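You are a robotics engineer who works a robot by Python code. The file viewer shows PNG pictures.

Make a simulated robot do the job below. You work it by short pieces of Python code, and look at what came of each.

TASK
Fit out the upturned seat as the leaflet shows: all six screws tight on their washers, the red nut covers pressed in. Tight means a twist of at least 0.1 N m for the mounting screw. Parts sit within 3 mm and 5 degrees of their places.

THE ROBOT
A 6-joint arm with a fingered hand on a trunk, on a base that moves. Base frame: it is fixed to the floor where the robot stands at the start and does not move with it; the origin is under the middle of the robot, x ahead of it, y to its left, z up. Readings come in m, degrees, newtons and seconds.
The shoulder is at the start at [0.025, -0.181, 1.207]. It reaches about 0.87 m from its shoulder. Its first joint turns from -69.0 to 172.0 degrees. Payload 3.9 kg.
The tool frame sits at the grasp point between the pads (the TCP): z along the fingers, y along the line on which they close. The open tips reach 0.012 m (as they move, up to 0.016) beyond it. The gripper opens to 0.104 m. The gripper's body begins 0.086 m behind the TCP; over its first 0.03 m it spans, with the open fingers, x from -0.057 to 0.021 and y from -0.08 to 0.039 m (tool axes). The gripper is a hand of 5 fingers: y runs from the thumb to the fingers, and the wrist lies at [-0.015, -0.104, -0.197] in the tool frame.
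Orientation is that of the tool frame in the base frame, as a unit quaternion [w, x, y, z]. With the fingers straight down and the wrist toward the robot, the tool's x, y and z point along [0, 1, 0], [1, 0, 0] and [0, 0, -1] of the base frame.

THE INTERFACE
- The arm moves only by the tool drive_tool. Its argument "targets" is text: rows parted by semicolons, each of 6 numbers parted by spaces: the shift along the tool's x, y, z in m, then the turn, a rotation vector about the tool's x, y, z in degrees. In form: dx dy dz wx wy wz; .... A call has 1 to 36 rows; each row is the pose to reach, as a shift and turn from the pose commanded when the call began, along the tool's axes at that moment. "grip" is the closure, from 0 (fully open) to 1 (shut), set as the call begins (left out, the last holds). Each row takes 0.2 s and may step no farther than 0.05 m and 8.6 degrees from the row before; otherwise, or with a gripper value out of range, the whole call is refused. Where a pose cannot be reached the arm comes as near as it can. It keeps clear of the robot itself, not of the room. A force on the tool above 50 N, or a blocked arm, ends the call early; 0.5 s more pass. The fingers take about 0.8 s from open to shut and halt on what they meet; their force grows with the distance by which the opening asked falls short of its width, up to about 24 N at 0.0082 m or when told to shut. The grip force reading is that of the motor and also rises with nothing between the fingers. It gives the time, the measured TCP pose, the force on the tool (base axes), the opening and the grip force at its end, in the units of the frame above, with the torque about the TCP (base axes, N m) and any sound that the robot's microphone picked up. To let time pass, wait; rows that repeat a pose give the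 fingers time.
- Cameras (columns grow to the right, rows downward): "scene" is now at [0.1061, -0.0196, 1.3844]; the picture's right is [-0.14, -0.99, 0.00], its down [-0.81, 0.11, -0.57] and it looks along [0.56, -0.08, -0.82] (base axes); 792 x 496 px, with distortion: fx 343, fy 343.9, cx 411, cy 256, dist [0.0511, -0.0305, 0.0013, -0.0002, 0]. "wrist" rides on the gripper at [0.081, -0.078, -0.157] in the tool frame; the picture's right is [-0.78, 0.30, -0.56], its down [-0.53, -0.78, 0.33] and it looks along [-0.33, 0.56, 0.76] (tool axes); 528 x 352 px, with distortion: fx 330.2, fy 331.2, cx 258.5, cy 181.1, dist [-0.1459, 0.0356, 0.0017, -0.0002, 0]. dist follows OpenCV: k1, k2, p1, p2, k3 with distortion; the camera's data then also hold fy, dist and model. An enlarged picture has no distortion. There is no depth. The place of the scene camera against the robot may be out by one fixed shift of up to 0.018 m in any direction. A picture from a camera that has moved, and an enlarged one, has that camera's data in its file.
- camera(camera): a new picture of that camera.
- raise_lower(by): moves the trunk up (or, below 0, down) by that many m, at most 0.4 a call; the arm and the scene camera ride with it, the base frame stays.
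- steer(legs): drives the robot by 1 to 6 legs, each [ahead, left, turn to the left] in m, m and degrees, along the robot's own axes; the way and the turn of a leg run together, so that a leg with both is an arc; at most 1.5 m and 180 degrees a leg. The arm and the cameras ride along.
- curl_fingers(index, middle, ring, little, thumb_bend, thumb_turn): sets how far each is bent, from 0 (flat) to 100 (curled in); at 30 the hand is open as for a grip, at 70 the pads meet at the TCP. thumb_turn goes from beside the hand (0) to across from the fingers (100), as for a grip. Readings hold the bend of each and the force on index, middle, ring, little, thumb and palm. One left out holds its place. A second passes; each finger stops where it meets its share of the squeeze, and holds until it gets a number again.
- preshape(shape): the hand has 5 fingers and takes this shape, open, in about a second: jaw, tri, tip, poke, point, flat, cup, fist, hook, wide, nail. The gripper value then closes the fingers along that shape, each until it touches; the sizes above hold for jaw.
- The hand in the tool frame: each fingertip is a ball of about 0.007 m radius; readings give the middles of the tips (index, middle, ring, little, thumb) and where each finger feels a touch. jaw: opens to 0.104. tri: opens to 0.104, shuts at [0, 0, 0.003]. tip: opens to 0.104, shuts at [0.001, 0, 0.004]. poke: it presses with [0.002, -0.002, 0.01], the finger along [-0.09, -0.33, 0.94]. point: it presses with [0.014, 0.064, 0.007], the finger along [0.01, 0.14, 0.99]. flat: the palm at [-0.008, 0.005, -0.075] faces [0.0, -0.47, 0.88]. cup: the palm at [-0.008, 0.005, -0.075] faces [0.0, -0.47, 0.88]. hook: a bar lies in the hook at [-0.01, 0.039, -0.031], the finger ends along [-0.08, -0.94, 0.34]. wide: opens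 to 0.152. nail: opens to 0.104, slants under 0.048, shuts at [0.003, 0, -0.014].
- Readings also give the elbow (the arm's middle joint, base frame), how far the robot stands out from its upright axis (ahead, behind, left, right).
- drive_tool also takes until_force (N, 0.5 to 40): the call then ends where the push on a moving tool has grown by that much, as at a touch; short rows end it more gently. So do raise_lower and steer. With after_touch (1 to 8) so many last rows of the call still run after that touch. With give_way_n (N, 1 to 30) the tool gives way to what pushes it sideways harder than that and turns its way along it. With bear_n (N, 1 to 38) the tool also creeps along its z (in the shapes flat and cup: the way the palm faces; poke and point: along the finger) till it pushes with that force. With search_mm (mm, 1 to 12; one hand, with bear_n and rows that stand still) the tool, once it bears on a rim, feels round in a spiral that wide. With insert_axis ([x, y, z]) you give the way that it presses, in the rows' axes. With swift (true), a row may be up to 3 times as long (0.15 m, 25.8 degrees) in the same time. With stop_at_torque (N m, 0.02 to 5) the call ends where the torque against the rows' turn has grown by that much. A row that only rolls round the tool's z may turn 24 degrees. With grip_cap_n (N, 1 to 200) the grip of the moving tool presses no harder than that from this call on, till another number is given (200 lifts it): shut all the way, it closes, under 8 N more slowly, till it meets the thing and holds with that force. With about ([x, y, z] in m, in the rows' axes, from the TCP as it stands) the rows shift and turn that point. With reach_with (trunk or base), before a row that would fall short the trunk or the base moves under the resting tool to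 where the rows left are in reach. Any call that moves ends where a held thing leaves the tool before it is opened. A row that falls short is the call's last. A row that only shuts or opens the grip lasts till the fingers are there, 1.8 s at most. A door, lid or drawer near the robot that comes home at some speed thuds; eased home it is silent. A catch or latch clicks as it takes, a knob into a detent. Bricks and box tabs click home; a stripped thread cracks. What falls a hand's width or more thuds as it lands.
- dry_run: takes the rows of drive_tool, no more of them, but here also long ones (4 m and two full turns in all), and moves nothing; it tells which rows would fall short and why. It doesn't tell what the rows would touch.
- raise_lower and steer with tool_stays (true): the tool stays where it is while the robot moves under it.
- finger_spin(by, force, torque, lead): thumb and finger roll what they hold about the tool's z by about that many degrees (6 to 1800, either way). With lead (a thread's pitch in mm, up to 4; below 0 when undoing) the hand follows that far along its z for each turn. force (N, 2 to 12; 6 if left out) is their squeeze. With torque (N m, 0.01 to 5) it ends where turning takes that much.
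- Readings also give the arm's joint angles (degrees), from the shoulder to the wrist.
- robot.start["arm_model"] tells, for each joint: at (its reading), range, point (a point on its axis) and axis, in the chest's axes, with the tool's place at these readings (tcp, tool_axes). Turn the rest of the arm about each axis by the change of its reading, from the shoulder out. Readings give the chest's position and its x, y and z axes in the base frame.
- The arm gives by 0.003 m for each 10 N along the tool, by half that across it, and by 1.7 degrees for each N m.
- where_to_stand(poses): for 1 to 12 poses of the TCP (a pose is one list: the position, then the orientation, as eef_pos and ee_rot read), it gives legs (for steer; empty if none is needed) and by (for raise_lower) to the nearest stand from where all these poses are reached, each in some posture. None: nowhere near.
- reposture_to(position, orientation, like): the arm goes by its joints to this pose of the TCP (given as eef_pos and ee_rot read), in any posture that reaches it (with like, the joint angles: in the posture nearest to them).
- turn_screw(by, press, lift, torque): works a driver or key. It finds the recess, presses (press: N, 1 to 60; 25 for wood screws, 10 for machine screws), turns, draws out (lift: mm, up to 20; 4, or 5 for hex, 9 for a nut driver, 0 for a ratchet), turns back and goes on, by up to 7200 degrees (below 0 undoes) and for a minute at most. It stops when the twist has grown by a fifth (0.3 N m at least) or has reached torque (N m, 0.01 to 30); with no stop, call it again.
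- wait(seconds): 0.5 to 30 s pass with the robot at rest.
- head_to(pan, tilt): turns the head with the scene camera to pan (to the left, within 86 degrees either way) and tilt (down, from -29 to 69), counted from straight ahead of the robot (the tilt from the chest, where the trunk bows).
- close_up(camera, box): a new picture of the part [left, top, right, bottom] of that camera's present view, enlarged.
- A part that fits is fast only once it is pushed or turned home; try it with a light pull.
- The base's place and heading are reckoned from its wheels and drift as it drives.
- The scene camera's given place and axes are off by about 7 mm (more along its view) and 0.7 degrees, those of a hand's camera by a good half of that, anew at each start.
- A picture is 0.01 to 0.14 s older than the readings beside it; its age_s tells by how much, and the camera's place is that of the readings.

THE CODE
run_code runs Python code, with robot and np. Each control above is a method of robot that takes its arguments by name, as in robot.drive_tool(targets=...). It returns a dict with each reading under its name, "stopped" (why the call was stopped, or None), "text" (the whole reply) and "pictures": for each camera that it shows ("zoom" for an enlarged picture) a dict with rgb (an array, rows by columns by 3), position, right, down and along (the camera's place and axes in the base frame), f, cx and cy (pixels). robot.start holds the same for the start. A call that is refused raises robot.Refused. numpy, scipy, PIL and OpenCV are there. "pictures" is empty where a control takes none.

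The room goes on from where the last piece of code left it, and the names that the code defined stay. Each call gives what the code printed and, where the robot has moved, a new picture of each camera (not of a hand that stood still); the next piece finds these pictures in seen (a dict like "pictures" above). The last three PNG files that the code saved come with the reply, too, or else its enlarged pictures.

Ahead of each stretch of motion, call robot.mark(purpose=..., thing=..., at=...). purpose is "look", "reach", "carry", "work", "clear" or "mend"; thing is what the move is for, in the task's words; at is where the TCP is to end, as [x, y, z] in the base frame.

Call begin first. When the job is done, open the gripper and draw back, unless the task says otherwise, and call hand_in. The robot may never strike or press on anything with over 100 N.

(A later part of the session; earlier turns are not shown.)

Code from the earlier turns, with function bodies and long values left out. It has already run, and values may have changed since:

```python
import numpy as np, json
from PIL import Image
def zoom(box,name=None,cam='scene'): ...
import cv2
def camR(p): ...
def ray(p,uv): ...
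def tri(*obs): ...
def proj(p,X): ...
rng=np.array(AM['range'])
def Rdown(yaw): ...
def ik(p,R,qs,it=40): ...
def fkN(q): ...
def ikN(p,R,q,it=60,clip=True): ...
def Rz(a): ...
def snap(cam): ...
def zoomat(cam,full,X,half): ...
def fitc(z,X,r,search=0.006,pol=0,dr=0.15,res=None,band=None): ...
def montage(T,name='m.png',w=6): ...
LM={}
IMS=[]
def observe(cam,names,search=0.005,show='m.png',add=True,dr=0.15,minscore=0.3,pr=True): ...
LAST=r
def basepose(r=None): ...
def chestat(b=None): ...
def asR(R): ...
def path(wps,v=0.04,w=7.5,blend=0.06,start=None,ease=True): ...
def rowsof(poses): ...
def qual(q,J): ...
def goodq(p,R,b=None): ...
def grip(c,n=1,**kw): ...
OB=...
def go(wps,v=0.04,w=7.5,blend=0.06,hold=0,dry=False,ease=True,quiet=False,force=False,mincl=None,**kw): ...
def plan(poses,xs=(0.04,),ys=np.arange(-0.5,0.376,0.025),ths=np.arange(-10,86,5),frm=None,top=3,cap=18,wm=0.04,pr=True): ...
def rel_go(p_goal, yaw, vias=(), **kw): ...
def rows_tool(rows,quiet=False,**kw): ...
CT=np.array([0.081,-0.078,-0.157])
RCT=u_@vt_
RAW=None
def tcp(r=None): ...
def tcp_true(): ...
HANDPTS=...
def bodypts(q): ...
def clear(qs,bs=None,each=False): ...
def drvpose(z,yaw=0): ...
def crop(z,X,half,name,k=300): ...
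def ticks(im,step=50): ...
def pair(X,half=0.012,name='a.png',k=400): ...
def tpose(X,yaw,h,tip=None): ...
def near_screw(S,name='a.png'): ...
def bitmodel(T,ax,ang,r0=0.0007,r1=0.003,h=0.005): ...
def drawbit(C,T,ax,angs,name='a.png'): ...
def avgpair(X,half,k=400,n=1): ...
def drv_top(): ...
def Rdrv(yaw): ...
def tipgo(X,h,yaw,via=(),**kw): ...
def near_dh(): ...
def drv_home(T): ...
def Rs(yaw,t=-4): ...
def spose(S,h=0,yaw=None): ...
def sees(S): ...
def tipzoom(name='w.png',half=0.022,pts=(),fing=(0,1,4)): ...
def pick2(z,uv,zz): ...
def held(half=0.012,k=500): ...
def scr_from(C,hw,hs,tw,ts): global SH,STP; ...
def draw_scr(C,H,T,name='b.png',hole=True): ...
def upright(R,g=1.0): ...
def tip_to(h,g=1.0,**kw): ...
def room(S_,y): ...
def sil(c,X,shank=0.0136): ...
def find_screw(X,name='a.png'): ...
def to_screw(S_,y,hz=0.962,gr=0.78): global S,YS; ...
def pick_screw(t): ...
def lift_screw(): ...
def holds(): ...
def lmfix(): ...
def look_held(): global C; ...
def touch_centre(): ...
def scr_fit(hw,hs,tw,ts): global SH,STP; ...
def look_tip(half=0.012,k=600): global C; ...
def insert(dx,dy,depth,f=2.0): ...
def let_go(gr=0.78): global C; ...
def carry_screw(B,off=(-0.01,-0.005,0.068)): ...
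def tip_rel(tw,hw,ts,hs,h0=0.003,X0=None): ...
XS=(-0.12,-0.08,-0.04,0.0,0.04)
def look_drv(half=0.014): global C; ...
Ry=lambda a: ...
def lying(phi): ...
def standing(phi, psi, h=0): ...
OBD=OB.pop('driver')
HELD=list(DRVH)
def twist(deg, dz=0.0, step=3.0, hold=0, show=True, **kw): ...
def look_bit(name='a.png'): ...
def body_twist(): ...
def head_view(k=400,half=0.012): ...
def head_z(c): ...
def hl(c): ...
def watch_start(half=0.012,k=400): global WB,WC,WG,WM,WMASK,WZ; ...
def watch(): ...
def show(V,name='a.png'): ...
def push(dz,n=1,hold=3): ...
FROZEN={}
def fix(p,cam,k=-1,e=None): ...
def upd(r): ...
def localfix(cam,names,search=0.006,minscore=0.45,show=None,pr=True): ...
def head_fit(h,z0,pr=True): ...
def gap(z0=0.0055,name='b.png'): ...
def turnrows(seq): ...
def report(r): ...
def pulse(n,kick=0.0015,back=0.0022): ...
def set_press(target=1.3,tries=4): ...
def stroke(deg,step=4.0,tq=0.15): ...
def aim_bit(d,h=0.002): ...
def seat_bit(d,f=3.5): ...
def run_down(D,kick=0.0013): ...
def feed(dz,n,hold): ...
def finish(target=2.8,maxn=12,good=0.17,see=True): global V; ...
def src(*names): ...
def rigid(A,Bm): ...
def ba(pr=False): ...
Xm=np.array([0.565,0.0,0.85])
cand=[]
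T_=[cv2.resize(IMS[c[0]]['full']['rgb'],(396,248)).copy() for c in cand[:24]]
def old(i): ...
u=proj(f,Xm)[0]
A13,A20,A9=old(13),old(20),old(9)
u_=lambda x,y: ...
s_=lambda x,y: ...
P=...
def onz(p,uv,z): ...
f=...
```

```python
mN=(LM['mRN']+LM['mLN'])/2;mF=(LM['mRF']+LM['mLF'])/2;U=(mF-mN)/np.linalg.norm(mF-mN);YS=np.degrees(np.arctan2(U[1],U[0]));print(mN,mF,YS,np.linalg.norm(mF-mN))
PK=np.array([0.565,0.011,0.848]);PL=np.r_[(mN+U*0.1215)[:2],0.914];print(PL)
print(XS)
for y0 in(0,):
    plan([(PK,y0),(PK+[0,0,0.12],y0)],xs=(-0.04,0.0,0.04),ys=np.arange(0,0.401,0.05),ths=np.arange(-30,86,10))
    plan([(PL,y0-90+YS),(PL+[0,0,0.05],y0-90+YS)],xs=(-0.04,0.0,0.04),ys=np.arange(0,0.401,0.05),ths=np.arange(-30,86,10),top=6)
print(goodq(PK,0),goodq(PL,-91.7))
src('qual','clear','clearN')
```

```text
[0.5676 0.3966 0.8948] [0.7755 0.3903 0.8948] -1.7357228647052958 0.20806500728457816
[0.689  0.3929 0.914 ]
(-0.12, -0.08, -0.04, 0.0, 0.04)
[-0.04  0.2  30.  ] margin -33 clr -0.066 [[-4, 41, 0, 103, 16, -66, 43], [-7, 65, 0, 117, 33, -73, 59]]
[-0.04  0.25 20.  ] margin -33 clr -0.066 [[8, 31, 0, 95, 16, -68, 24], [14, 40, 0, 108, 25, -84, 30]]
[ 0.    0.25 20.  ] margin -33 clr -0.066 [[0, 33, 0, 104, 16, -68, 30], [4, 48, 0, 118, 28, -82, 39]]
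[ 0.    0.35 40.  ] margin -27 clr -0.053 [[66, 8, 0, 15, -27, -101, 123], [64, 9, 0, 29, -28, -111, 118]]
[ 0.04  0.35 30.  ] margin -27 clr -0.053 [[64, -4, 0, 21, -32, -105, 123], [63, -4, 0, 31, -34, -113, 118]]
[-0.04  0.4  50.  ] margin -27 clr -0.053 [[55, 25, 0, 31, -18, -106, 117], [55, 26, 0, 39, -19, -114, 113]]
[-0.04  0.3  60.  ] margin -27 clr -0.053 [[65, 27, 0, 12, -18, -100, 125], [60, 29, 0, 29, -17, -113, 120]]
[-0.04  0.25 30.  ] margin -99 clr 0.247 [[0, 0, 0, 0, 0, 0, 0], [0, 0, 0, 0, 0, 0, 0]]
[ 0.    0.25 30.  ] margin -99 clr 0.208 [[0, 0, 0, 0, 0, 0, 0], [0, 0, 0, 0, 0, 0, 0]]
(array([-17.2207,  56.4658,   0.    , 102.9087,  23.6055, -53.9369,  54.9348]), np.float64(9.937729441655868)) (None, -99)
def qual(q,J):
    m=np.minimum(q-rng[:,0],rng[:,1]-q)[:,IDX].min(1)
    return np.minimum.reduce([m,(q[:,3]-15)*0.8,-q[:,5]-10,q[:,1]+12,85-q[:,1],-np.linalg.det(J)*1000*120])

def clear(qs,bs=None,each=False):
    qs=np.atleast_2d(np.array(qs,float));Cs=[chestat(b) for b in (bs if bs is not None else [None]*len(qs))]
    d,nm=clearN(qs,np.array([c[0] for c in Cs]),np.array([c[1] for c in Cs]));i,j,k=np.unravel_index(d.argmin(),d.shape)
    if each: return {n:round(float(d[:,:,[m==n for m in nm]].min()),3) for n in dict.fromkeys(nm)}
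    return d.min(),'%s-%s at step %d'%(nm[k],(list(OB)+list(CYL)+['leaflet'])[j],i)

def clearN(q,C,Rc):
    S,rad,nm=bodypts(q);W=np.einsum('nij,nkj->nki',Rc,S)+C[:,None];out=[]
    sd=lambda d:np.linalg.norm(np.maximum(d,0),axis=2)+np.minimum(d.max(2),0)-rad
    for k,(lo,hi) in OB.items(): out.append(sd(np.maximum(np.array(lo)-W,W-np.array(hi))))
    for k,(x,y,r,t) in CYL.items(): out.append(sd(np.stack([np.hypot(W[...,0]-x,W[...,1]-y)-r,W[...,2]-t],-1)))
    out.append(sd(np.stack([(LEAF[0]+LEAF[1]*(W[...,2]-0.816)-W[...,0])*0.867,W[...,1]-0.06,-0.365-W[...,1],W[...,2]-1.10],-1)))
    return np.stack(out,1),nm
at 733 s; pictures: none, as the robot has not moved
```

```python
HELD_=HELD;HELD=[];OB['driver']=OBD
PKh=np.array([0.565,-0.012,0.872]);PLh=np.r_[(mN+U*0.0985)[:2],0.938]
print(rng)
def table(p,yaws,bases):
    for b in bases:
        out=[]
        for y in yaws:
            q,m=goodq(p,y,b)
            if q is None: out.append('   -   ');continue
            c=clear(q,[b],each=True);cl=min(v for k,v in c.items() if k not in('hand','cam'));out.append('%3.0f/%3.0f'%(m,cl*1000))
        print(b,' '.join(out))
yaws=[0,20,30,45,60,75,90];print('pick',yaws)
table(PKh,yaws,[(-0.04,0.25,31),(-0.04,0.25,0),(0,0.245,-6),(-0.04,0.1,0),(-0.04,0.1,20),(0,0,0),(0,0,20),(0,-0.1,10),(0,-0.2,20)])
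yaws=[-75,-60,-45,-30,-15,0,20];print('place',yaws)
table(PLh,yaws,[(-0.04,0.25,31),(0.0,0.3,20),(0.0,0.3,40),(0.0,0.3,62),(0.0,0.39,20),(0,0.39,40),(0,0.39,60),(-0.08,0.39,40)])
```

```text
[[ -66.  170.]
 [ -23.  147.]
 [   0.    0.]
 [   2.  144.]
 [-164.  164.]
 [-115.  115.]
 [-172.  172.]]
pick [0, 20, 30, 45, 60, 75, 90]
(-0.04, 0.25, 31)   2/ 69 -64/ 67 -24/ 65 -14/ 64   6/ 65  13/ 66  17/ 66
(-0.04, 0.25, 0)  17/ 69  22/ 67  24/ 65  25/ 64  26/ 65  15/ 66    -   
(0, 0.245, -6)   9/ 69  14/ 67  16/ 65  19/ 64  20/ 65  19/ 66   7/ 66
(-0.04, 0.1, 0)  -3/ 69   1/ 67   4/ 65   7/ 64   9/ 65  11/ 66  11/ 66
(-0.04, 0.1, 20)  21/ 69  27/ 67  28/ 65  28/ 64  30/ 65  26/ 66  18/ 66
(0, 0, 0) -18/ 69 -14/ 67 -11/ 65  -8/ 64  -4/ 65  -2/ 66  -0/ 66
(0, 0, 20)   2/ 69   8/ 67  11/ 65  16/ 64  20/ 65  22/ 66  17/ 66
(0, -0.1, 10) -19/ 69 -16/ 67 -14/ 65 -10/ 64  -6/ 65  -3/ 66  -1/ 66
(0, -0.2, 20) -17/ 69 -15/ 67 -13/ 65 -10/ 64  -6/ 65  -3/ 66  -0/ 66
place [-75, -60, -45, -30, -15, 0, 20]
(-0.04, 0.25, 31)    -       -    -86/152   5/140   6/123   8/115  11/112
(0.0, 0.3, 20)    -    -94/152  -5/139  -5/120  -4/111  -2/106   1/105
(0.0, 0.3, 40)   7/125  11/102  15/ 86  16/ 75  18/ 68  22/ 63  27/ 62
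(0.0, 0.3, 62) -10/ 80  -5/ 68   0/ 62   7/ 68  13/ 91   7/140 -74/152
(0.0, 0.39, 20)   2/132   1/120   2/103   3/ 93   4/ 88   7/ 86  12/ 87
(0, 0.39, 40)   2/ 91   7/ 74  12/ 63  17/ 57  22/ 55  26/ 57  22/ 66
(0, 0.39, 60) -11/ 86  -5/ 92   5/121 -74/152 -77/152 -79/152    -   
(-0.08, 0.39, 40)  -0/133  20/126  25/106  29/ 95  33/ 90  32/ 91  29/ 98
at 733 s; pictures: none, as the robot has not moved
```

```python
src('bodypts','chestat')
def camat(b):
    s=snap('scene') if 'SC0' not in globals() else SC0
    globals()['SC0']=s
    if 'B0' not in globals(): globals()['B0']=basepose()
    Rr=Rz(np.radians(b[2]-B0[2]));return Rr@(s['position']-[B0[0],B0[1],0])+[b[0],b[1],0],Rr@camR(s)
def sight(q,b,Xs):
    c,Rc=chestat(b);S,rad,nm=bodypts(np.array([q],float));W=S[0]@Rc.T+c;o,Rcam=camat(b);out=[]
    for X in Xs:
        v=np.array(X)-o;L=np.linalg.norm(v);v/=L;t_=np.clip((W-o)@v,0,L);dd=np.linalg.norm(W-o-t_[:,None]*v,axis=1)-rad
        xc=v@Rcam;inview=abs(xc[0]/xc[2])<1.05 and abs(xc[1]/xc[2])<0.68
        out.append(int(dd.min()*1000) if inview else -999)
    return out
Xs=[LM['mRN']+[0,0,0.005],LM['mLN']+[0,0,0.005],LM['cR'],LM['cL']]
for yaw in(-91.7,-60,-45,-30,-10):
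    res=[]
    for b in [(x,y,t_) for x in(-0.12,-0.06,0.0) for y in(0.2,0.3,0.39) for t_ in(20,30,40,50,60)]:
        c,Rc=chestat(b);best=None
        for seed in ([50,30,0,60,20,-70,0],[55,25,0,35,-18,-100,100]):
            q,n,_=ik(Rc.T@(PLh-c),Rc.T@Rdown(yaw),np.array(seed,float))
            if n<5e-4:
                m=qual(q[None],fkN(q[None])[2])[0]
                if best is None or m>best[0]: best=(m,q)
        if best and best[0]>8: s=sight(best[1],b,Xs);res.append((min(s[:2]),b,round(best[0]),s,best[1].round().astype(int).tolist()))
    print('yaw',yaw);[print('  ',r[1:]) for r in sorted(res,key=lambda r:-r[0])[:4]]
```

```text
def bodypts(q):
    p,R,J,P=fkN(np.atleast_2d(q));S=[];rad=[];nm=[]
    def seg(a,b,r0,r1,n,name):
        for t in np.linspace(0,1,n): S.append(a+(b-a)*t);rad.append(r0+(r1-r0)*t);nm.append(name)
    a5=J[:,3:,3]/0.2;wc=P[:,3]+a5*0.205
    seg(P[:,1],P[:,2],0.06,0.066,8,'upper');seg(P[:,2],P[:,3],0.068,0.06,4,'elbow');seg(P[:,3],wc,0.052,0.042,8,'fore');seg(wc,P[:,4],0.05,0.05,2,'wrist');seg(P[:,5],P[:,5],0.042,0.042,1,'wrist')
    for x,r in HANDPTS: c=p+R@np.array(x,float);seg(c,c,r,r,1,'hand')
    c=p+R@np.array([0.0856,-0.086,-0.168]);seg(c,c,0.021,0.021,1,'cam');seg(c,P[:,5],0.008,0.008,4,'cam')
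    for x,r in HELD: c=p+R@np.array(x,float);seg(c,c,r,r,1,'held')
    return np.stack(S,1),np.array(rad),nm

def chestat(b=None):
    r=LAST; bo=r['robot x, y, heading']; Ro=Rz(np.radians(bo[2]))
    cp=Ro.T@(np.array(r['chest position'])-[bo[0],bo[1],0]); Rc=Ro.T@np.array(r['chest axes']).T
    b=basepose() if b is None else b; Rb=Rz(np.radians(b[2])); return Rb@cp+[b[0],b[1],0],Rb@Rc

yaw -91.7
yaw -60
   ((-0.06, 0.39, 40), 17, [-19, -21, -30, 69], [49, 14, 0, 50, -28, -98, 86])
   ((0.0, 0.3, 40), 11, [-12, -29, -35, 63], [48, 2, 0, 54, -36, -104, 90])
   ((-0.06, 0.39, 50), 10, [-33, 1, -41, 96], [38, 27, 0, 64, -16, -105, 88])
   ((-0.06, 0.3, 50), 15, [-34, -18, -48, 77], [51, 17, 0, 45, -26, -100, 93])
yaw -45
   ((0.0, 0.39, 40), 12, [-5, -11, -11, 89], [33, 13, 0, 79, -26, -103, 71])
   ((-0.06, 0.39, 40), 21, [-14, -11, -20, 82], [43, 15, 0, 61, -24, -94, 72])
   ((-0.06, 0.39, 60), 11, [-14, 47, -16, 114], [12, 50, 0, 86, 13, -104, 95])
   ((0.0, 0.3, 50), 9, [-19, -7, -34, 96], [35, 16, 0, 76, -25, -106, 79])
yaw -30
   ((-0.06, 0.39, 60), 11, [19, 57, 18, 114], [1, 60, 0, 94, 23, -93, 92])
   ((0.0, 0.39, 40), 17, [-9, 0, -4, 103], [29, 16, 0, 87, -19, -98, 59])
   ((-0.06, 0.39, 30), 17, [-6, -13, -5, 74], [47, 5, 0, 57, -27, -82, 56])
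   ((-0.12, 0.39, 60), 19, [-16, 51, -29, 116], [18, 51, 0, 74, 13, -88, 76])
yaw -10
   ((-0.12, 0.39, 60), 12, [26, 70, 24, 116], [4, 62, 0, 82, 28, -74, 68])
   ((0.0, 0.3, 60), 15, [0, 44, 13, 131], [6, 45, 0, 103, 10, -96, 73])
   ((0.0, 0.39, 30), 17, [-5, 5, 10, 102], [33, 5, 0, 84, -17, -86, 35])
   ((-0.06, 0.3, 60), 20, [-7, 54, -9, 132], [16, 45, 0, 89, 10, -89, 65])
at 733 s; pictures: none, as the robot has not moved
```

```python
def scan(p,R,Xs,G,seeds=([50,30,0,60,20,-70,0],[10,50,0,90,15,-90,80]),top=5,mmin=10,key=None):
    G=np.array(G,float);C_=[chestat(g) for g in G];R=asR(R)
    pp=np.array([Rc.T@(np.array(p)-c) for c,Rc in C_]);RR=np.array([Rc.T@R for c,Rc in C_]);best=np.full(len(G),-99.);qb=np.zeros((len(G),7))
    for seed in seeds:
        q,n,P_=ikN(pp,RR,np.tile(np.array(seed,float),(len(G),1)),it=45);m=qual(q,fkN(q)[2]);m[n>5e-4]=-99;k=m>best;best[k]=m[k];qb[k]=q[k]
    res=[]
    for g,m,q in zip(G,best,qb):
        if m>=mmin and q[1]<72: s=sight(q,g,Xs);res.append((min(min(s[:2]),25)+0.8*min(m,20),g.tolist(),round(m),s,q.round().astype(int).tolist()))
    for r in sorted(res,key=lambda r:-r[0])[:top]: print('  ',r[1:])
G=[(x,y,t_) for x in(-0.12,-0.09,-0.06,-0.03,0.0) for y in(0.25,0.3,0.33,0.36,0.39) for t_ in(45,50,55,60,65,70)]
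for yaw in(-45,-35,-25,-15,-2): print(yaw);scan(PLh,yaw,Xs,G)
```

```text
-45
   ([-0.09, 0.39, 65.0], 11, [20, 64, 0, 105], [2, 63, 0, 84, 27, -97, 103])
   ([-0.12, 0.36, 70.0], 11, [16, 66, -7, 101], [4, 64, 0, 75, 28, -94, 101])
   ([-0.09, 0.33, 70.0], 12, [14, 61, 0, 107], [6, 61, 0, 81, 24, -100, 104])
   ([-0.06, 0.36, 65.0], 11, [12, 57, 4, 111], [5, 57, 0, 89, 21, -104, 103])
   ([-0.12, 0.39, 65.0], 15, [-12, 54, -23, 106], [14, 57, 0, 72, 18, -95, 93])
-35
   ([-0.06, 0.3, 70.0], 11, [30, 59, 17, 114], [1, 61, 0, 90, 26, -99, 103])
   ([-0.12, 0.39, 65.0], 12, [19, 66, 1, 106], [4, 63, 0, 78, 26, -88, 91])
   ([-0.03, 0.33, 65.0], 11, [18, 54, 18, 117], [2, 56, 0, 97, 20, -104, 100])
   ([-0.09, 0.36, 65.0], 13, [16, 60, 8, 111], [5, 59, 0, 84, 22, -94, 94])
   ([-0.12, 0.33, 70.0], 13, [14, 63, 1, 108], [7, 62, 0, 76, 24, -90, 93])
-25
   ([-0.06, 0.33, 65.0], 11, [27, 54, 24, 117], [0, 60, 0, 94, 24, -93, 92])
   ([-0.09, 0.3, 70.0], 10, [34, 59, 20, 114], [-1, 64, 0, 86, 28, -88, 94])
   ([-0.12, 0.36, 65.0], 13, [17, 65, 9, 112], [6, 61, 0, 79, 24, -84, 83])
   ([-0.12, 0.3, 70.0], 14, [14, 61, 8, 114], [9, 59, 0, 76, 21, -87, 84])
   ([0.0, 0.25, 70.0], 10, [17, 44, 30, 125], [3, 53, 0, 101, 16, -105, 96])
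-15
   ([-0.06, 0.25, 70.0], 14, [23, 53, 33, 124], [5, 57, 0, 90, 20, -90, 84])
   ([-0.03, 0.25, 70.0], 11, [31, 47, 33, 124], [-1, 59, 0, 98, 22, -93, 90])
   ([-0.09, 0.33, 65.0], 10, [32, 60, 28, 117], [-1, 63, 0, 89, 27, -82, 83])
   ([-0.06, 0.36, 60.0], 11, [23, 56, 30, 120], [0, 59, 0, 96, 23, -85, 81])
   ([-0.06, 0.3, 65.0], 13, [20, 54, 31, 123], [4, 56, 0, 93, 20, -89, 81])
-2
   ([-0.06, 0.33, 60.0], 12, [27, 62, 39, 126], [2, 57, 0, 95, 23, -80, 69])
   ([-0.12, 0.25, 70.0], 15, [23, 69, 29, 123], [11, 58, 0, 77, 24, -75, 65])
   ([-0.09, 0.3, 65.0], 12, [34, 66, 37, 123], [2, 61, 0, 88, 27, -76, 70])
   ([-0.09, 0.25, 70.0], 12, [37, 63, 37, 123], [2, 62, 0, 86, 27, -77, 74])
   ([-0.06, 0.39, 55.0], 11, [30, 67, 38, 123], [-1, 60, 0, 97, 26, -76, 67])
at 733 s; pictures: none, as the robot has not moved
```

```python
def tool_ray(u,v):
    w=dict(RAW);o,d=ray(w,(u,v));Rt=camR(RAW)@RCT.T;return CT,Rt.T@d
for nm,uv,x in(('DIP20',u_(668,413),0.015),('PIP20',u_(727,358),0.018),('tip20',u_(648,462),0.008),('DIP13',u_(638,467),0.015),('PIP13',u_(708,392),0.018)):
    o,d=tool_ray(*uv);print(nm,((o+d*(x-o[0])/d[0])*1000).round(1))
print(HANDPTS)
for b in [(-0.04,0.2,20),(-0.04,0.15,25),(-0.06,0.2,20),(-0.08,0.2,25),(-0.08,0.25,20),(-0.04,0.22,15)]:
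    print(b,[ (round(m),None if q is None else q.round().astype(int).tolist()) for q,m in (goodq(PKh,55,b),goodq(PKh+[0,0,0.13],55,b),goodq([0.60,0.33,1.0],0,b))])
```

```text
DIP20 [ 15.   43.2 -10.4]
PIP20 [ 18.   44.3 -36.3]
tip20 [ 8.  39.7  6.2]
DIP13 [15.  28.7 -5. ]
PIP13 [ 18.   35.9 -32.9]
[((0.004, 0.026, -0.08), 0.018), ((-0.02, 0.02, -0.085), 0.02), ((-0.04, 0.012, -0.09), 0.018), ((0.002, -0.012, -0.105), 0.021), ((-0.036, -0.015, -0.112), 0.021), ((0.002, -0.045, -0.09), 0.021), ((-0.015, -0.04, -0.125), 0.036)]
(-0.04, 0.2, 20) [(24, [18, 40, 0, 87, 61, -74, -37]), (18, [24, 50, 0, 99, 69, -85, -24]), (-8, [47, -20, 0, 68, -32, -82, 26])]
(-0.04, 0.15, 25) [(21, [11, 42, 0, 94, 60, -70, -28]), (14, [17, 55, 0, 105, 69, -79, -15]), (-7, [49, -19, 0, 64, -34, -81, 32])]
(-0.06, 0.2, 20) [(26, [23, 38, 0, 81, 60, -76, -40]), (21, [29, 45, 0, 93, 65, -88, -28]), (-6, [51, -18, 0, 62, -30, -80, 27])]
(-0.08, 0.2, 25) [(23, [19, 45, 0, 79, 66, -71, -39]), (18, [24, 55, 0, 91, 72, -81, -27]), (0, [51, -12, 0, 62, -26, -81, 29])]
(-0.08, 0.25, 20) [(25, [28, 41, 0, 69, 64, -76, -49]), (22, [34, 48, 0, 82, 69, -88, -36]), (0, [50, -12, 0, 65, -24, -81, 24])]
(-0.04, 0.22, 15) [(28, [25, 33, 0, 81, 57, -80, -43]), (23, [32, 40, 0, 93, 63, -92, -31]), (-12, [48, -24, 0, 66, -33, -80, 24])]
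at 733 s; pictures: none, as the robot has not moved
```

```python
print(goodq(PKh,90),goodq(PKh+[0,0,0.12],90),goodq(PKh,80),goodq([0.64,0.33,1.0],0))
p,R=tcp();DRV_END=p.copy()
up=(np.r_[p[:2],1.078],R)
OB.pop('driver')
for via in ([([0.70,0.08,1.08],45),([0.60,0.02,1.02],85)],[([0.70,0.10,1.08],50),([0.60,0.04,1.02],90)],[([0.68,0.11,1.08],60),([0.58,0.04,1.02],90)]):
    Q=go([up]+via+[(PKh+[0,0,0.07],90)],dry=True);print(qual(Q,fkN(Q)[2]).round())
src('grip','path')
```

```text
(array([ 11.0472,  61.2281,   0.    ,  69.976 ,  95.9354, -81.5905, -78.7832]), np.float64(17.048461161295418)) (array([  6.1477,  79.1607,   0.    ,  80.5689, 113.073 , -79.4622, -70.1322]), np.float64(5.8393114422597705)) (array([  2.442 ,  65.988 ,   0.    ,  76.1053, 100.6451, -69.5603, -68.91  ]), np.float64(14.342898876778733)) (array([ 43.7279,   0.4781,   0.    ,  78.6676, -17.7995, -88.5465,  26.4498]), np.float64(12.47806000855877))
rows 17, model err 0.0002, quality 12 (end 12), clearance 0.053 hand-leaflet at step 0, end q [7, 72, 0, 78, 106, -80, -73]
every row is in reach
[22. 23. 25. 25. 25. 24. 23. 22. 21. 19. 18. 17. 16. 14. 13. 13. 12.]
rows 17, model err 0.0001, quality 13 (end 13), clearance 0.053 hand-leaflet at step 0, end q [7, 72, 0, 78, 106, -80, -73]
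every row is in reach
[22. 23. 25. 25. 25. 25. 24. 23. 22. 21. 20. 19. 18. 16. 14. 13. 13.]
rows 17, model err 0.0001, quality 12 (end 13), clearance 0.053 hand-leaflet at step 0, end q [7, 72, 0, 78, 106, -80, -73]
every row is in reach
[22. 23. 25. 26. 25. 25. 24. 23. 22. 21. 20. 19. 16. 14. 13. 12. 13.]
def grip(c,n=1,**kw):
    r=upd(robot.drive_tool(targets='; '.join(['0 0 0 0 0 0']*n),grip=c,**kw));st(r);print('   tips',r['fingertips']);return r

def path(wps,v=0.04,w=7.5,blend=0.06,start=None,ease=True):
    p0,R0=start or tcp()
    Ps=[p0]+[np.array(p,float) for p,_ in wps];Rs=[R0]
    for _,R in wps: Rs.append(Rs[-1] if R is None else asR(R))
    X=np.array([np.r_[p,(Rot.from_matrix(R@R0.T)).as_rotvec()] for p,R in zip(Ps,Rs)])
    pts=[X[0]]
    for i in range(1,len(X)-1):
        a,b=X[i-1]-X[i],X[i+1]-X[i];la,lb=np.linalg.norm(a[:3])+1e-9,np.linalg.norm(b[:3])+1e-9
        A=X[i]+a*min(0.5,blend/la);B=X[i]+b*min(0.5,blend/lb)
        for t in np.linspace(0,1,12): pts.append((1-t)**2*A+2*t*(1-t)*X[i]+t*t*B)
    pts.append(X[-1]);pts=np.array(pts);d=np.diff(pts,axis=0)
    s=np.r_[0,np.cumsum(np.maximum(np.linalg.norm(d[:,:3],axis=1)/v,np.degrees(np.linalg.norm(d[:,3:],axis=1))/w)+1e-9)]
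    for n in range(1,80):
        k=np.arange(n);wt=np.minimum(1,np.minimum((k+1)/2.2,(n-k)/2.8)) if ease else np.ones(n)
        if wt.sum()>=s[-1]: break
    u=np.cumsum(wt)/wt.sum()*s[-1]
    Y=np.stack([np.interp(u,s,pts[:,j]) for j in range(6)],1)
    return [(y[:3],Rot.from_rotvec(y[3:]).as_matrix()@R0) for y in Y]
at 733 s; pictures: scene, wrist
```

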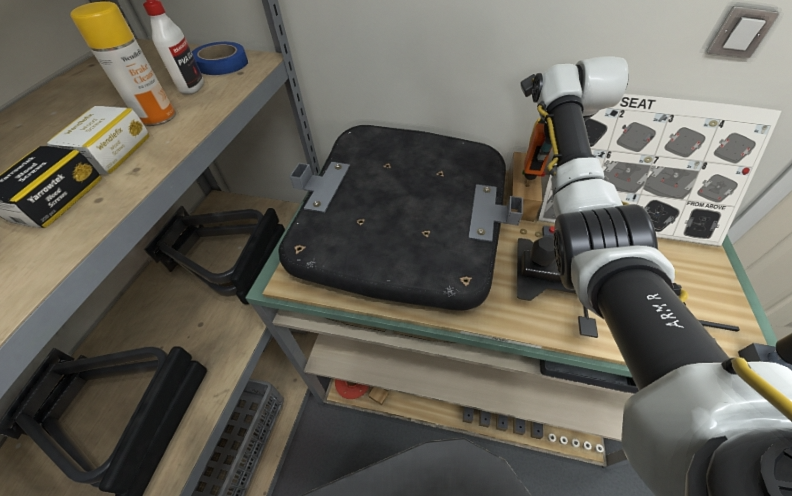

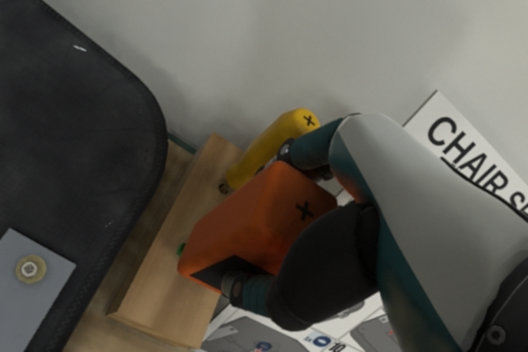

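```python
def mech_pts(psi=90):
    # outline of the mechanism about its hub (bench axes as it lies), in the tool frame
    pts=[((sx*0.085,-0.102,-0.043),0.01) for sx in(1,-1)]+[((sx*0.075,0.112,-0.048),0.012) for sx in(1,-1)]+[((0,0.112,-0.043),0.01),((0,-0.102,-0.043),0.01),((-0.14,-0.005,-0.019),0.018),((0,0.081,0.02),0.026)]
    return [(tuple(Rdown(psi).T@np.array(x)),r) for x,r in pts]
OB['driver']=OBD
def dry_from(wps,start,held=None):
    poses=path(wps,start=start);c,Rc=chestat();q=goodq(*start)[0];Q=[]
    for p_,R_ in poses: q,n,_=ik(Rc.T@(p_-c),Rc.T@R_,q);Q.append(q.copy())
    Q=np.array(Q);print(len(Q),qual(Q,fkN(Q)[2]).round().astype(int).tolist(),'q2 max %.0f'%Q[:,1].max());return Q,poses
OBM={k:OB.pop(k) for k in('mech','mechplate')};HELD=mech_pts()
W_=[(PKh+[0,0,0.105],90),([0.575,0.12,0.995],70),([0.62,0.26,1.0],25),([0.65,0.36,0.99],-2)]
Q,poses=dry_from(W_,(PKh,Rdown(90)));print([ (round(clear(q)[0],3),clear(q)[1][:-10]) for q in Q])
HELD=[];OB.update(OBM)
ps=[up,(np.array([0.70,0.10,1.08]),Rdown(50)),(np.array([0.6,0.04,1.02]),Rdown(90)),(PKh,Rdown(90))]+[(np.array(a),Rdown(b)) for a,b in W_]
print(robot.dry_run(targets=rowsof(ps))['text'][:600])
```

```text
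17 [16, 14, 10, 8, 10, 11, 14, 16, 18, 21, 23, 23, 23, 18, 14, 11, 10] q2 max 77
[(np.float64(0.013), 'held-board'), (np.float64(0.016), 'held-sockR'), (np.float64(0.004), 'held-sockR'), (np.float64(-0.009), 'held-sockR'), (np.float64(0.0), 'held-sockR'), (np.float64(0.022), 'held-sockR'), (np.float64(0.038), 'held-seat'), (np.float64(0.039), 'held-seat'), (np.float64(0.04), 'held-seat'), (np.float64(0.041), 'held-seat'), (np.float64(0.041), 'held-seat'), (np.float64(0.041), 'held-seat'), (np.float64(0.04), 'held-seat'), (np.float64(0.038), 'held-seat'), (np.float64(0.036), 'held-seat'), (np.float64(0.034), 'held-seat'), (np.float64(0.033), 'held-seat')]
every row is in reach
fingertips at the last pose, as now bent (base frame): [[0.676, 0.369, 0.987], [0.676, 0.352, 0.987], [0.649, 0.335, 1.057], [0.647, 0.323, 1.062], [0.626, 0.362, 0.988]]
at 733 s; pictures: scene, wrist
```

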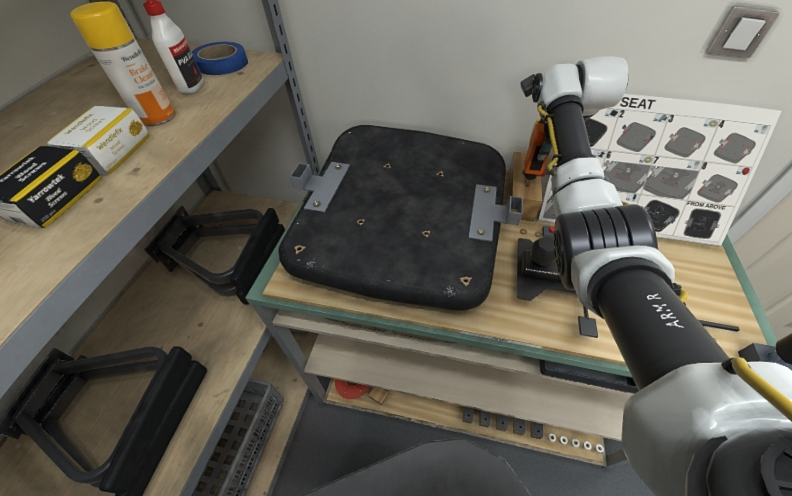

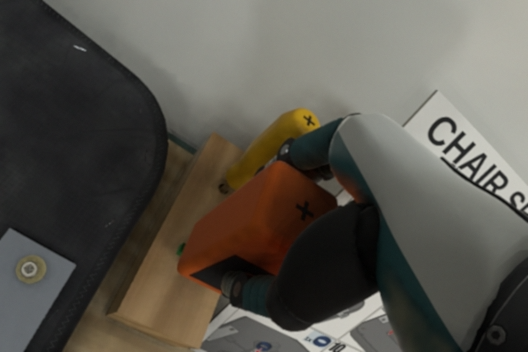

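```python
robot.mark(purpose='clear',thing='electric driver, left in its block',at=up[0].tolist())
grip(0.36)
OB.pop('driver')
robot.mark(purpose='reach',thing='mechanism, by its hub',at=PKh.tolist())
go([up,([0.70,0.10,1.08],50),([0.60,0.03,1.02],88),(PKh+[0,0,0.068],90)],blend=0.04)
OB['driver']=OBD
localfix('wrist',['kN','kF'],0.005,0.5)
p,R=tcp_true();print(p)
z=zoomat('wrist',snap('wrist'),[0.565,-0.012,0.89],0.026)
fo=fitc(z,np.array([0.565,-0.012,0.890]),0.020,0.004,0,0.08);fi=fitc(z,np.array([0.565,-0.012,0.890]),0.014,0.004,0,0.08)
print(fo['C'],fo['r'],fo['score'],fi['C'],fi['r'],fi['score']);montage([fo['tile'],fi['tile']],'m.png')
```

```text
t=734.5 p=[0.786  0.0978 0.9881] yaw=-0.10 tilt=[0.78 3.4 ] F=[-0.2, -0.8, -0.4] T=[-0.01, 0.02, 0.0] w=0.0656 gf=0.0 ff=[0.1, 0.1, 0.0, 0.0, 0.1, 0.0] q=[56, 30, 0, 47, 13, -67, 12] cz=1.272 stop=None
   > mean force: [0.01, -0.04, -0.1]
   > joints allow a turn about the tool's z of: [40.0, -30.0]
   > stops so far: 1
   tips [[0.0096, 0.0401, 0.0037], [-0.0081, 0.0399, 0.0041], [-0.0244, -0.0072, -0.0562], [-0.0369, -0.0072, -0.0615], [-0.001, -0.0421, 0.0034]]
t=738.6 p=[ 0.5651 -0.0134  0.9419] yaw=90.03 tilt=[ 0.21 -0.15] F=[0.4, 0.4, 0.2] T=[-0.01, 0.0, 0.01] w=0.0656 gf=0.1 ff=[0.0, 0.1, 0.0, 0.0, 0.0, 0.0] q=[6, 73, 0, 80, 107, -78, -72] cz=1.273 stop=None
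   > joints allow a turn about the tool's z of: [10.0, -30.0]
   > stops so far: 1
localfix wrist ['kN'] e/sig [-0.9  0.8 -0.1 -0.5 -0.6  0. ] max res 0.2
[ 0.5646 -0.0141  0.9415]
[ 0.5653 -0.0128  0.89  ] 0.020783968575827413 0.6634528182297263 [ 0.565  -0.0131  0.89  ] 0.014592111927698295 0.6648226298809572
at 739 s; pictures: scene, wrist, m.png
```

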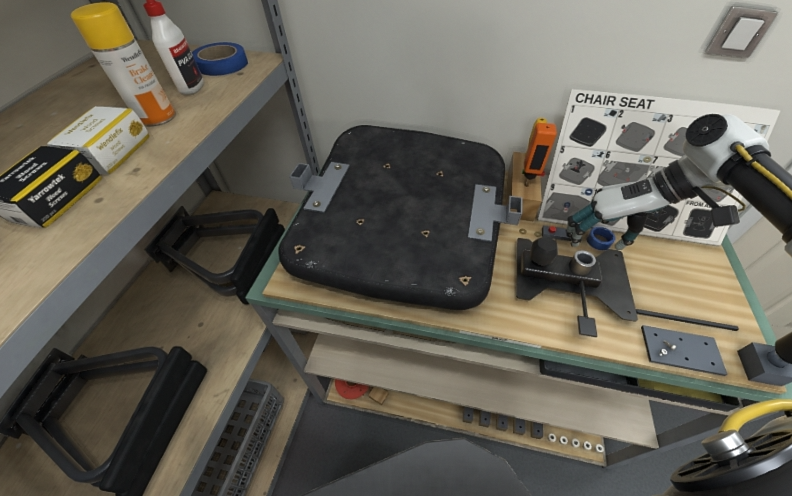

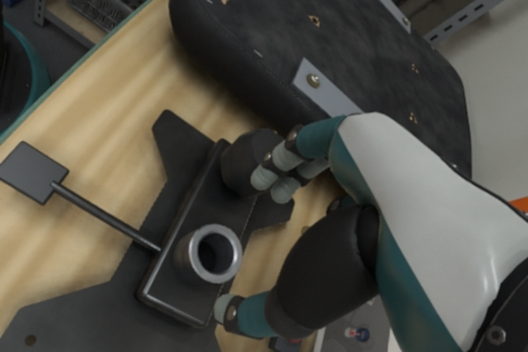

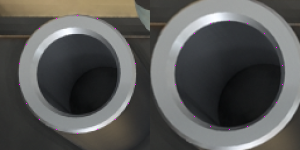

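```python
z1=zoom([548,145,672,223]);z2=zoom([500,215,700,340]);z3=zoom([140,80,340,213],cam='wrist')
Image.fromarray(z1['rgb']).resize((1584,992),Image.LANCZOS).save('a.png');Image.fromarray(ticks(cv2.resize(z2['rgb'],None,fx=2,fy=2,interpolation=cv2.INTER_CUBIC))).save('b.png');Image.fromarray(ticks(cv2.resize(z3['rgb'],None,fx=2,fy=2,interpolation=cv2.INTER_CUBIC))).save('c.png')
```

```text
at 739 s; pictures: a.png, b.png, c.png
```

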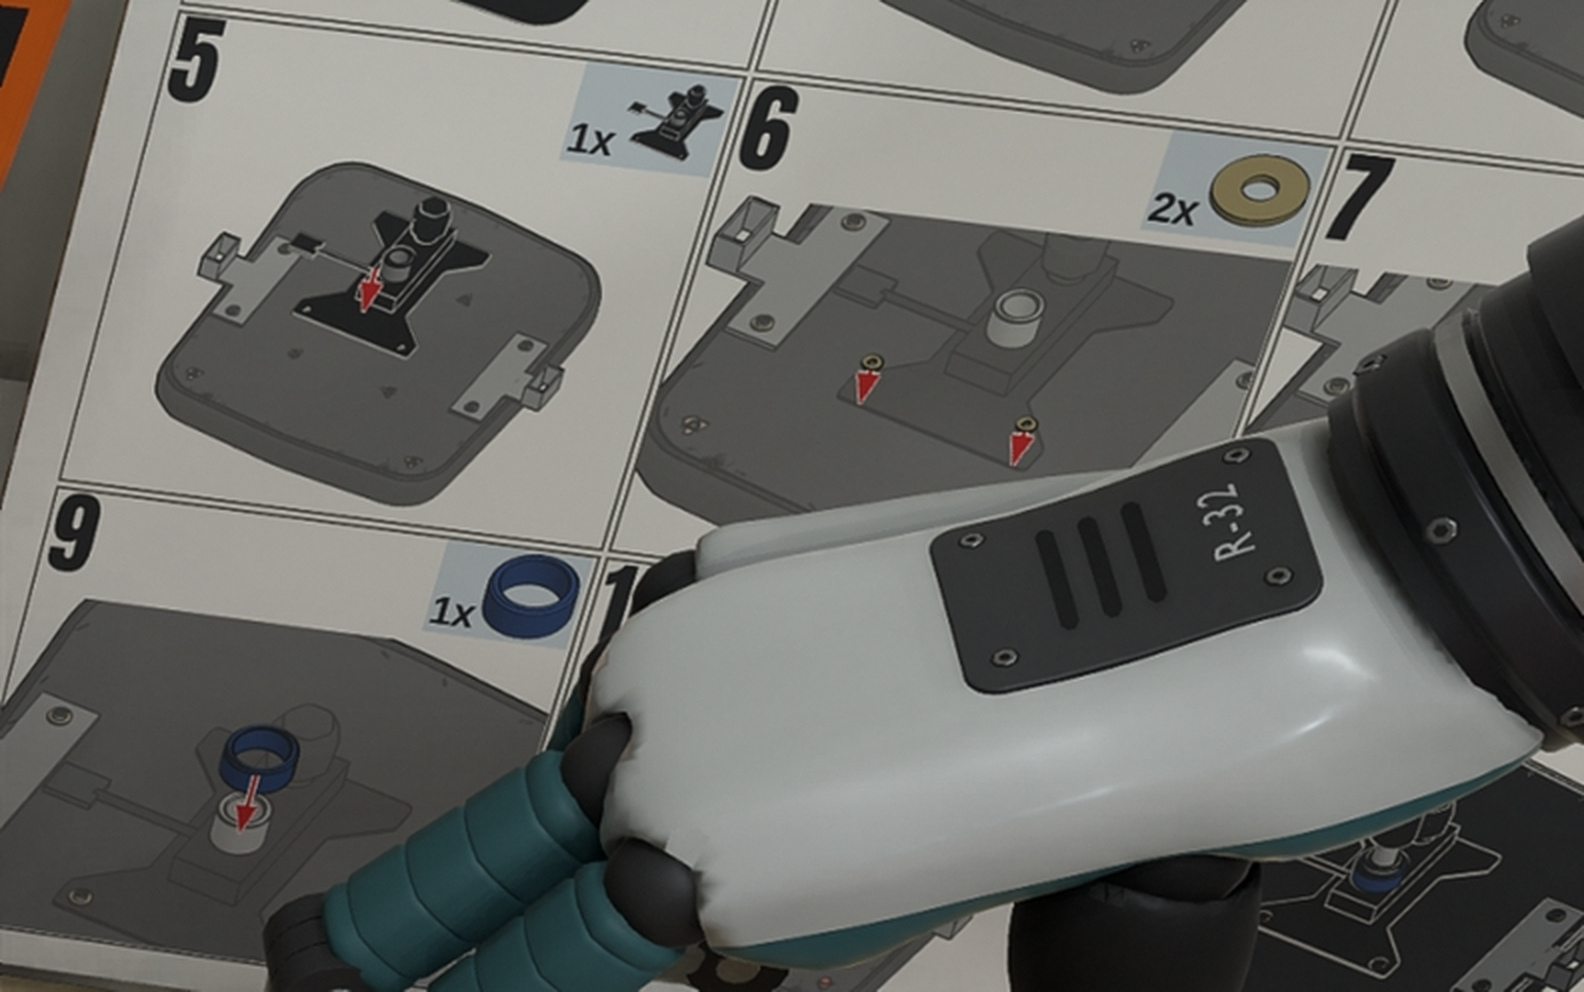

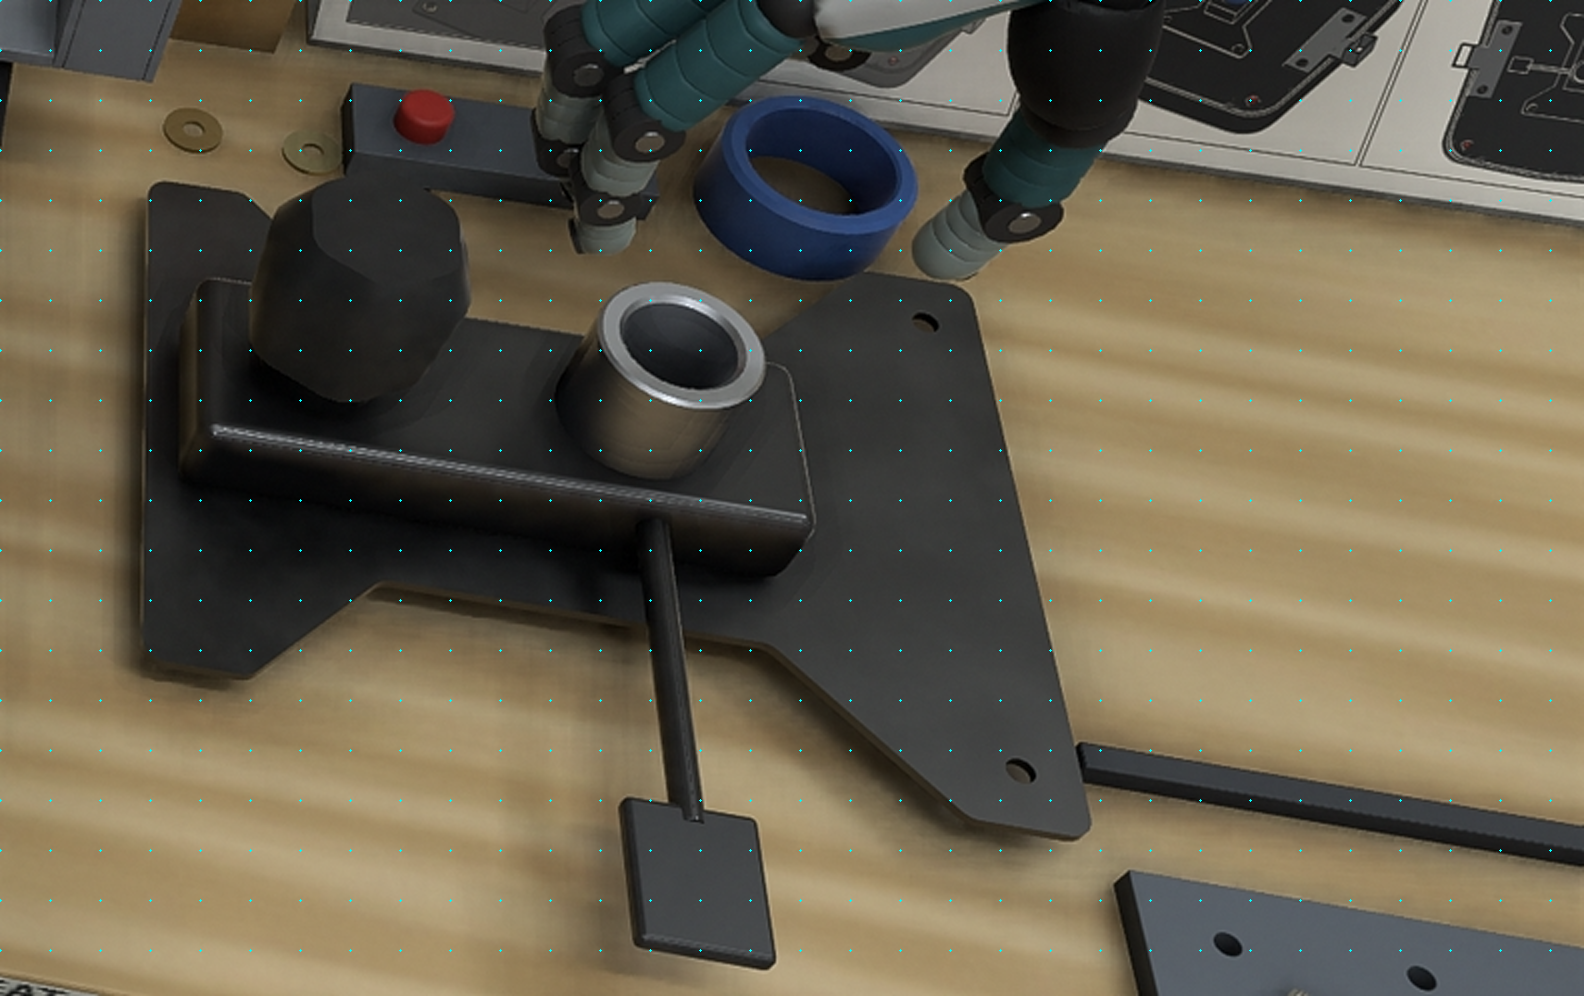

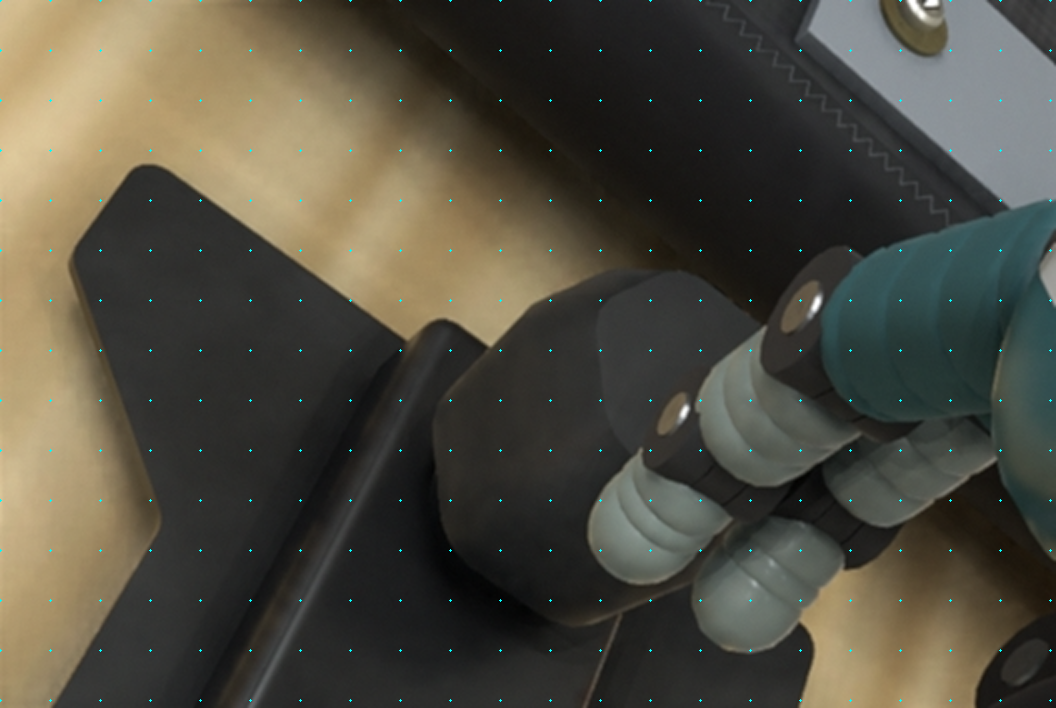

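```python
Z2=fix(z2,'scene');b_=lambda x,y:((x+.5)/2-.5,(y+.5)/2-.5)
print('knob edge',onz(Z2,b_(468,295),0.895),onz(Z2,b_(468,295),0.905))
HUB=np.array([0.5652,-0.0129,0.890])
OBM={k:OB.pop(k) for k in('mech','mechplate')}
pg=np.r_[HUB[:2]+[0,0.0003],0.876]
rel_go(pg,90,vias=[(pg+[0,-0.0005,0.04],90)],v=0.018,grip=0.485,until_force=6,mincl=0.005,blend=0.01)
localfix('wrist',['kN'],0.005,0.5);print(tcp_true()[0],LAST['fingertips'])
```

```text
knob edge [0.5677 0.0429 0.895 ] [0.5586 0.0467 0.905 ]
t=742.3 p=[ 0.566  -0.0132  0.8777] yaw=89.80 tilt=[0.09 0.37] F=[-0.2, -3.9, 0.2] T=[0.07, 0.01, -0.03] w=0.0526 gf=0.1 ff=[0.0, 3.6, 0.1, 0.0, 0.0, 0.0] q=[9, 63, 0, 73, 98, -80, -77] cz=1.273 stop=stopped in row 6: the force on the tool changed by as much as was asked; the commanded pose now lies on the row's line, as far along as the tool got
   > touch: [-, [-0.007, 0.0591, -0.0252], -, -, -]
   > joints allow a turn about the tool's z of: [40.0, -40.0]
   > stops so far: 1
   > stopped in row 6: the force on the tool changed by as much as was asked; the commanded pose now lies on the row's line, as far along as the tool got
localfix: nothing seen
[ 0.566  -0.0132  0.8777] [[0.0092, 0.0345, 0.0035], [-0.0096, 0.0328, 0.0034], [-0.0247, -0.0064, -0.0548], [-0.0369, -0.0072, -0.0615], [-0.0003, -0.0346, 0.0029]]
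at 742 s; pictures: scene, wrist
```

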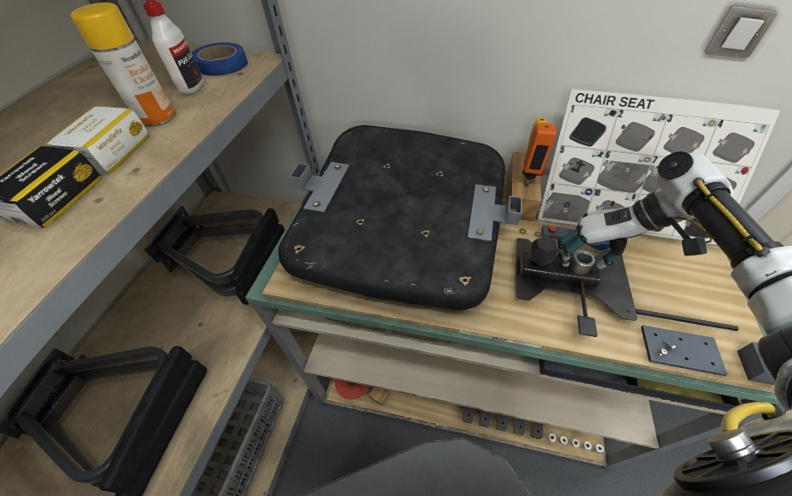

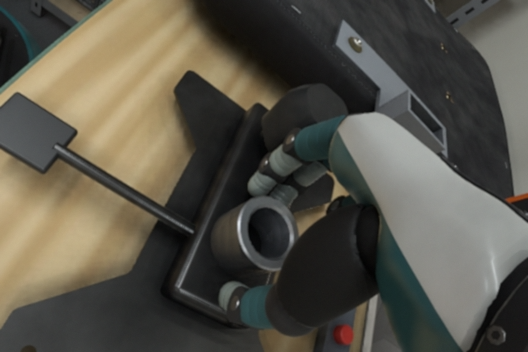

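```python
grip(1.0,grip_cap_n=200)
F0=np.array(LAST.get('mean force',LAST['force']));T0=np.array(LAST['wrist_torque'])
def mechfeat(pr=True):
    FROZEN.pop('scene',None);localfix('scene',['cR','cL','mRN','mLN','mLF','mRF','dh'],0.003,0.6,pr=False)
    return observe('scene',['kN','kF'],search=0.008,add=False,dr=0.06,pr=pr,show=None)
mechfeat();WPRE=zoom([0,60,330,280],cam='wrist');WPRE_full=snap('wrist');PPRE=tcp()
robot.mark(purpose='carry',thing='mechanism onto the seat',at=PLh.tolist())
p,R=tcp();r=rows_tool([R.T@np.array([0,0,h]) for h in(0.002,0.005,0.009,0.014,0.018,0.018,0.018)])
mechfeat();print(LAST['fingertips'])
```

```text
t=743.6 p=[ 0.5648 -0.0119  0.8755] yaw=90.25 tilt=[-0.3  -0.05] F=[-1.2, -0.4, -0.4] T=[0.01, -0.01, 0.05] w=0.0348 gf=17.9 ff=[6.6, 7.5, 0.0, 0.0, 13.5, 0.0] q=[10, 62, 0, 72, 97, -81, -77] cz=1.273 stop=None
   > mean force: [-0.01, -0.43, 0.46]
   > touch: [[0.0073, 0.0192, 0.0039], [-0.0078, 0.0188, 0.0039], -, -, [-0.001, -0.0212, 0.0038]]
   > joints allow a turn about the tool's z of: [40.0, -40.0]
   > stops so far: 1
   tips [[0.0085, 0.0227, 0.0033], [-0.009, 0.0238, 0.004], [-0.025, -0.0074, -0.0563], [-0.0364, -0.0076, -0.0636], [0.0009, -0.0253, 0.0037]]
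kN [ 0.4912 -0.1097  0.8327] d(mm)=[1.23 0.46] r=3.63 s=0.98
kF [ 0.6417 -0.1028  0.8327] d(mm)=[1.74 8.1 ] r=3.60 s=0.25
t=745.5 p=[ 0.5651 -0.012   0.8942] yaw=90.18 tilt=[-0.19 -0.42] F=[-0.4, 0.8, -11.1] T=[-0.29, 0.0, -0.01] w=0.0304 gf=24.9 ff=[10.7, 13.3, 0.1, 0.0, 20.9, 0.1] q=[9, 65, 0, 76, 99, -80, -75] cz=1.272 stop=None
   > mean force: [-0.02, 0.16, -10.91]
   > touch: [[0.0071, 0.0188, 0.0037], [-0.0076, 0.0201, 0.0048], -, -, [-0.0023, -0.0202, 0.0037]]
   > joints allow a turn about the tool's z of: [30.0, -30.0]
   > stops so far: 1
kN [ 0.4896 -0.1136  0.8327] d(mm)=[-0.36 -3.48] r=3.63 s=0.14
kF [ 0.6368 -0.1055  0.8327] d(mm)=[-3.18  5.45] r=3.81 s=0.23
[[0.0086, 0.023, 0.0045], [-0.0088, 0.0243, 0.0051], [-0.0249, -0.0047, -0.0651], [-0.0366, -0.0058, -0.0704], [-0.0006, -0.025, 0.003]]
at 746 s; pictures: scene, wrist, 3848_zoom.png, 3850_zoom.png, 3851_zoom.png
```

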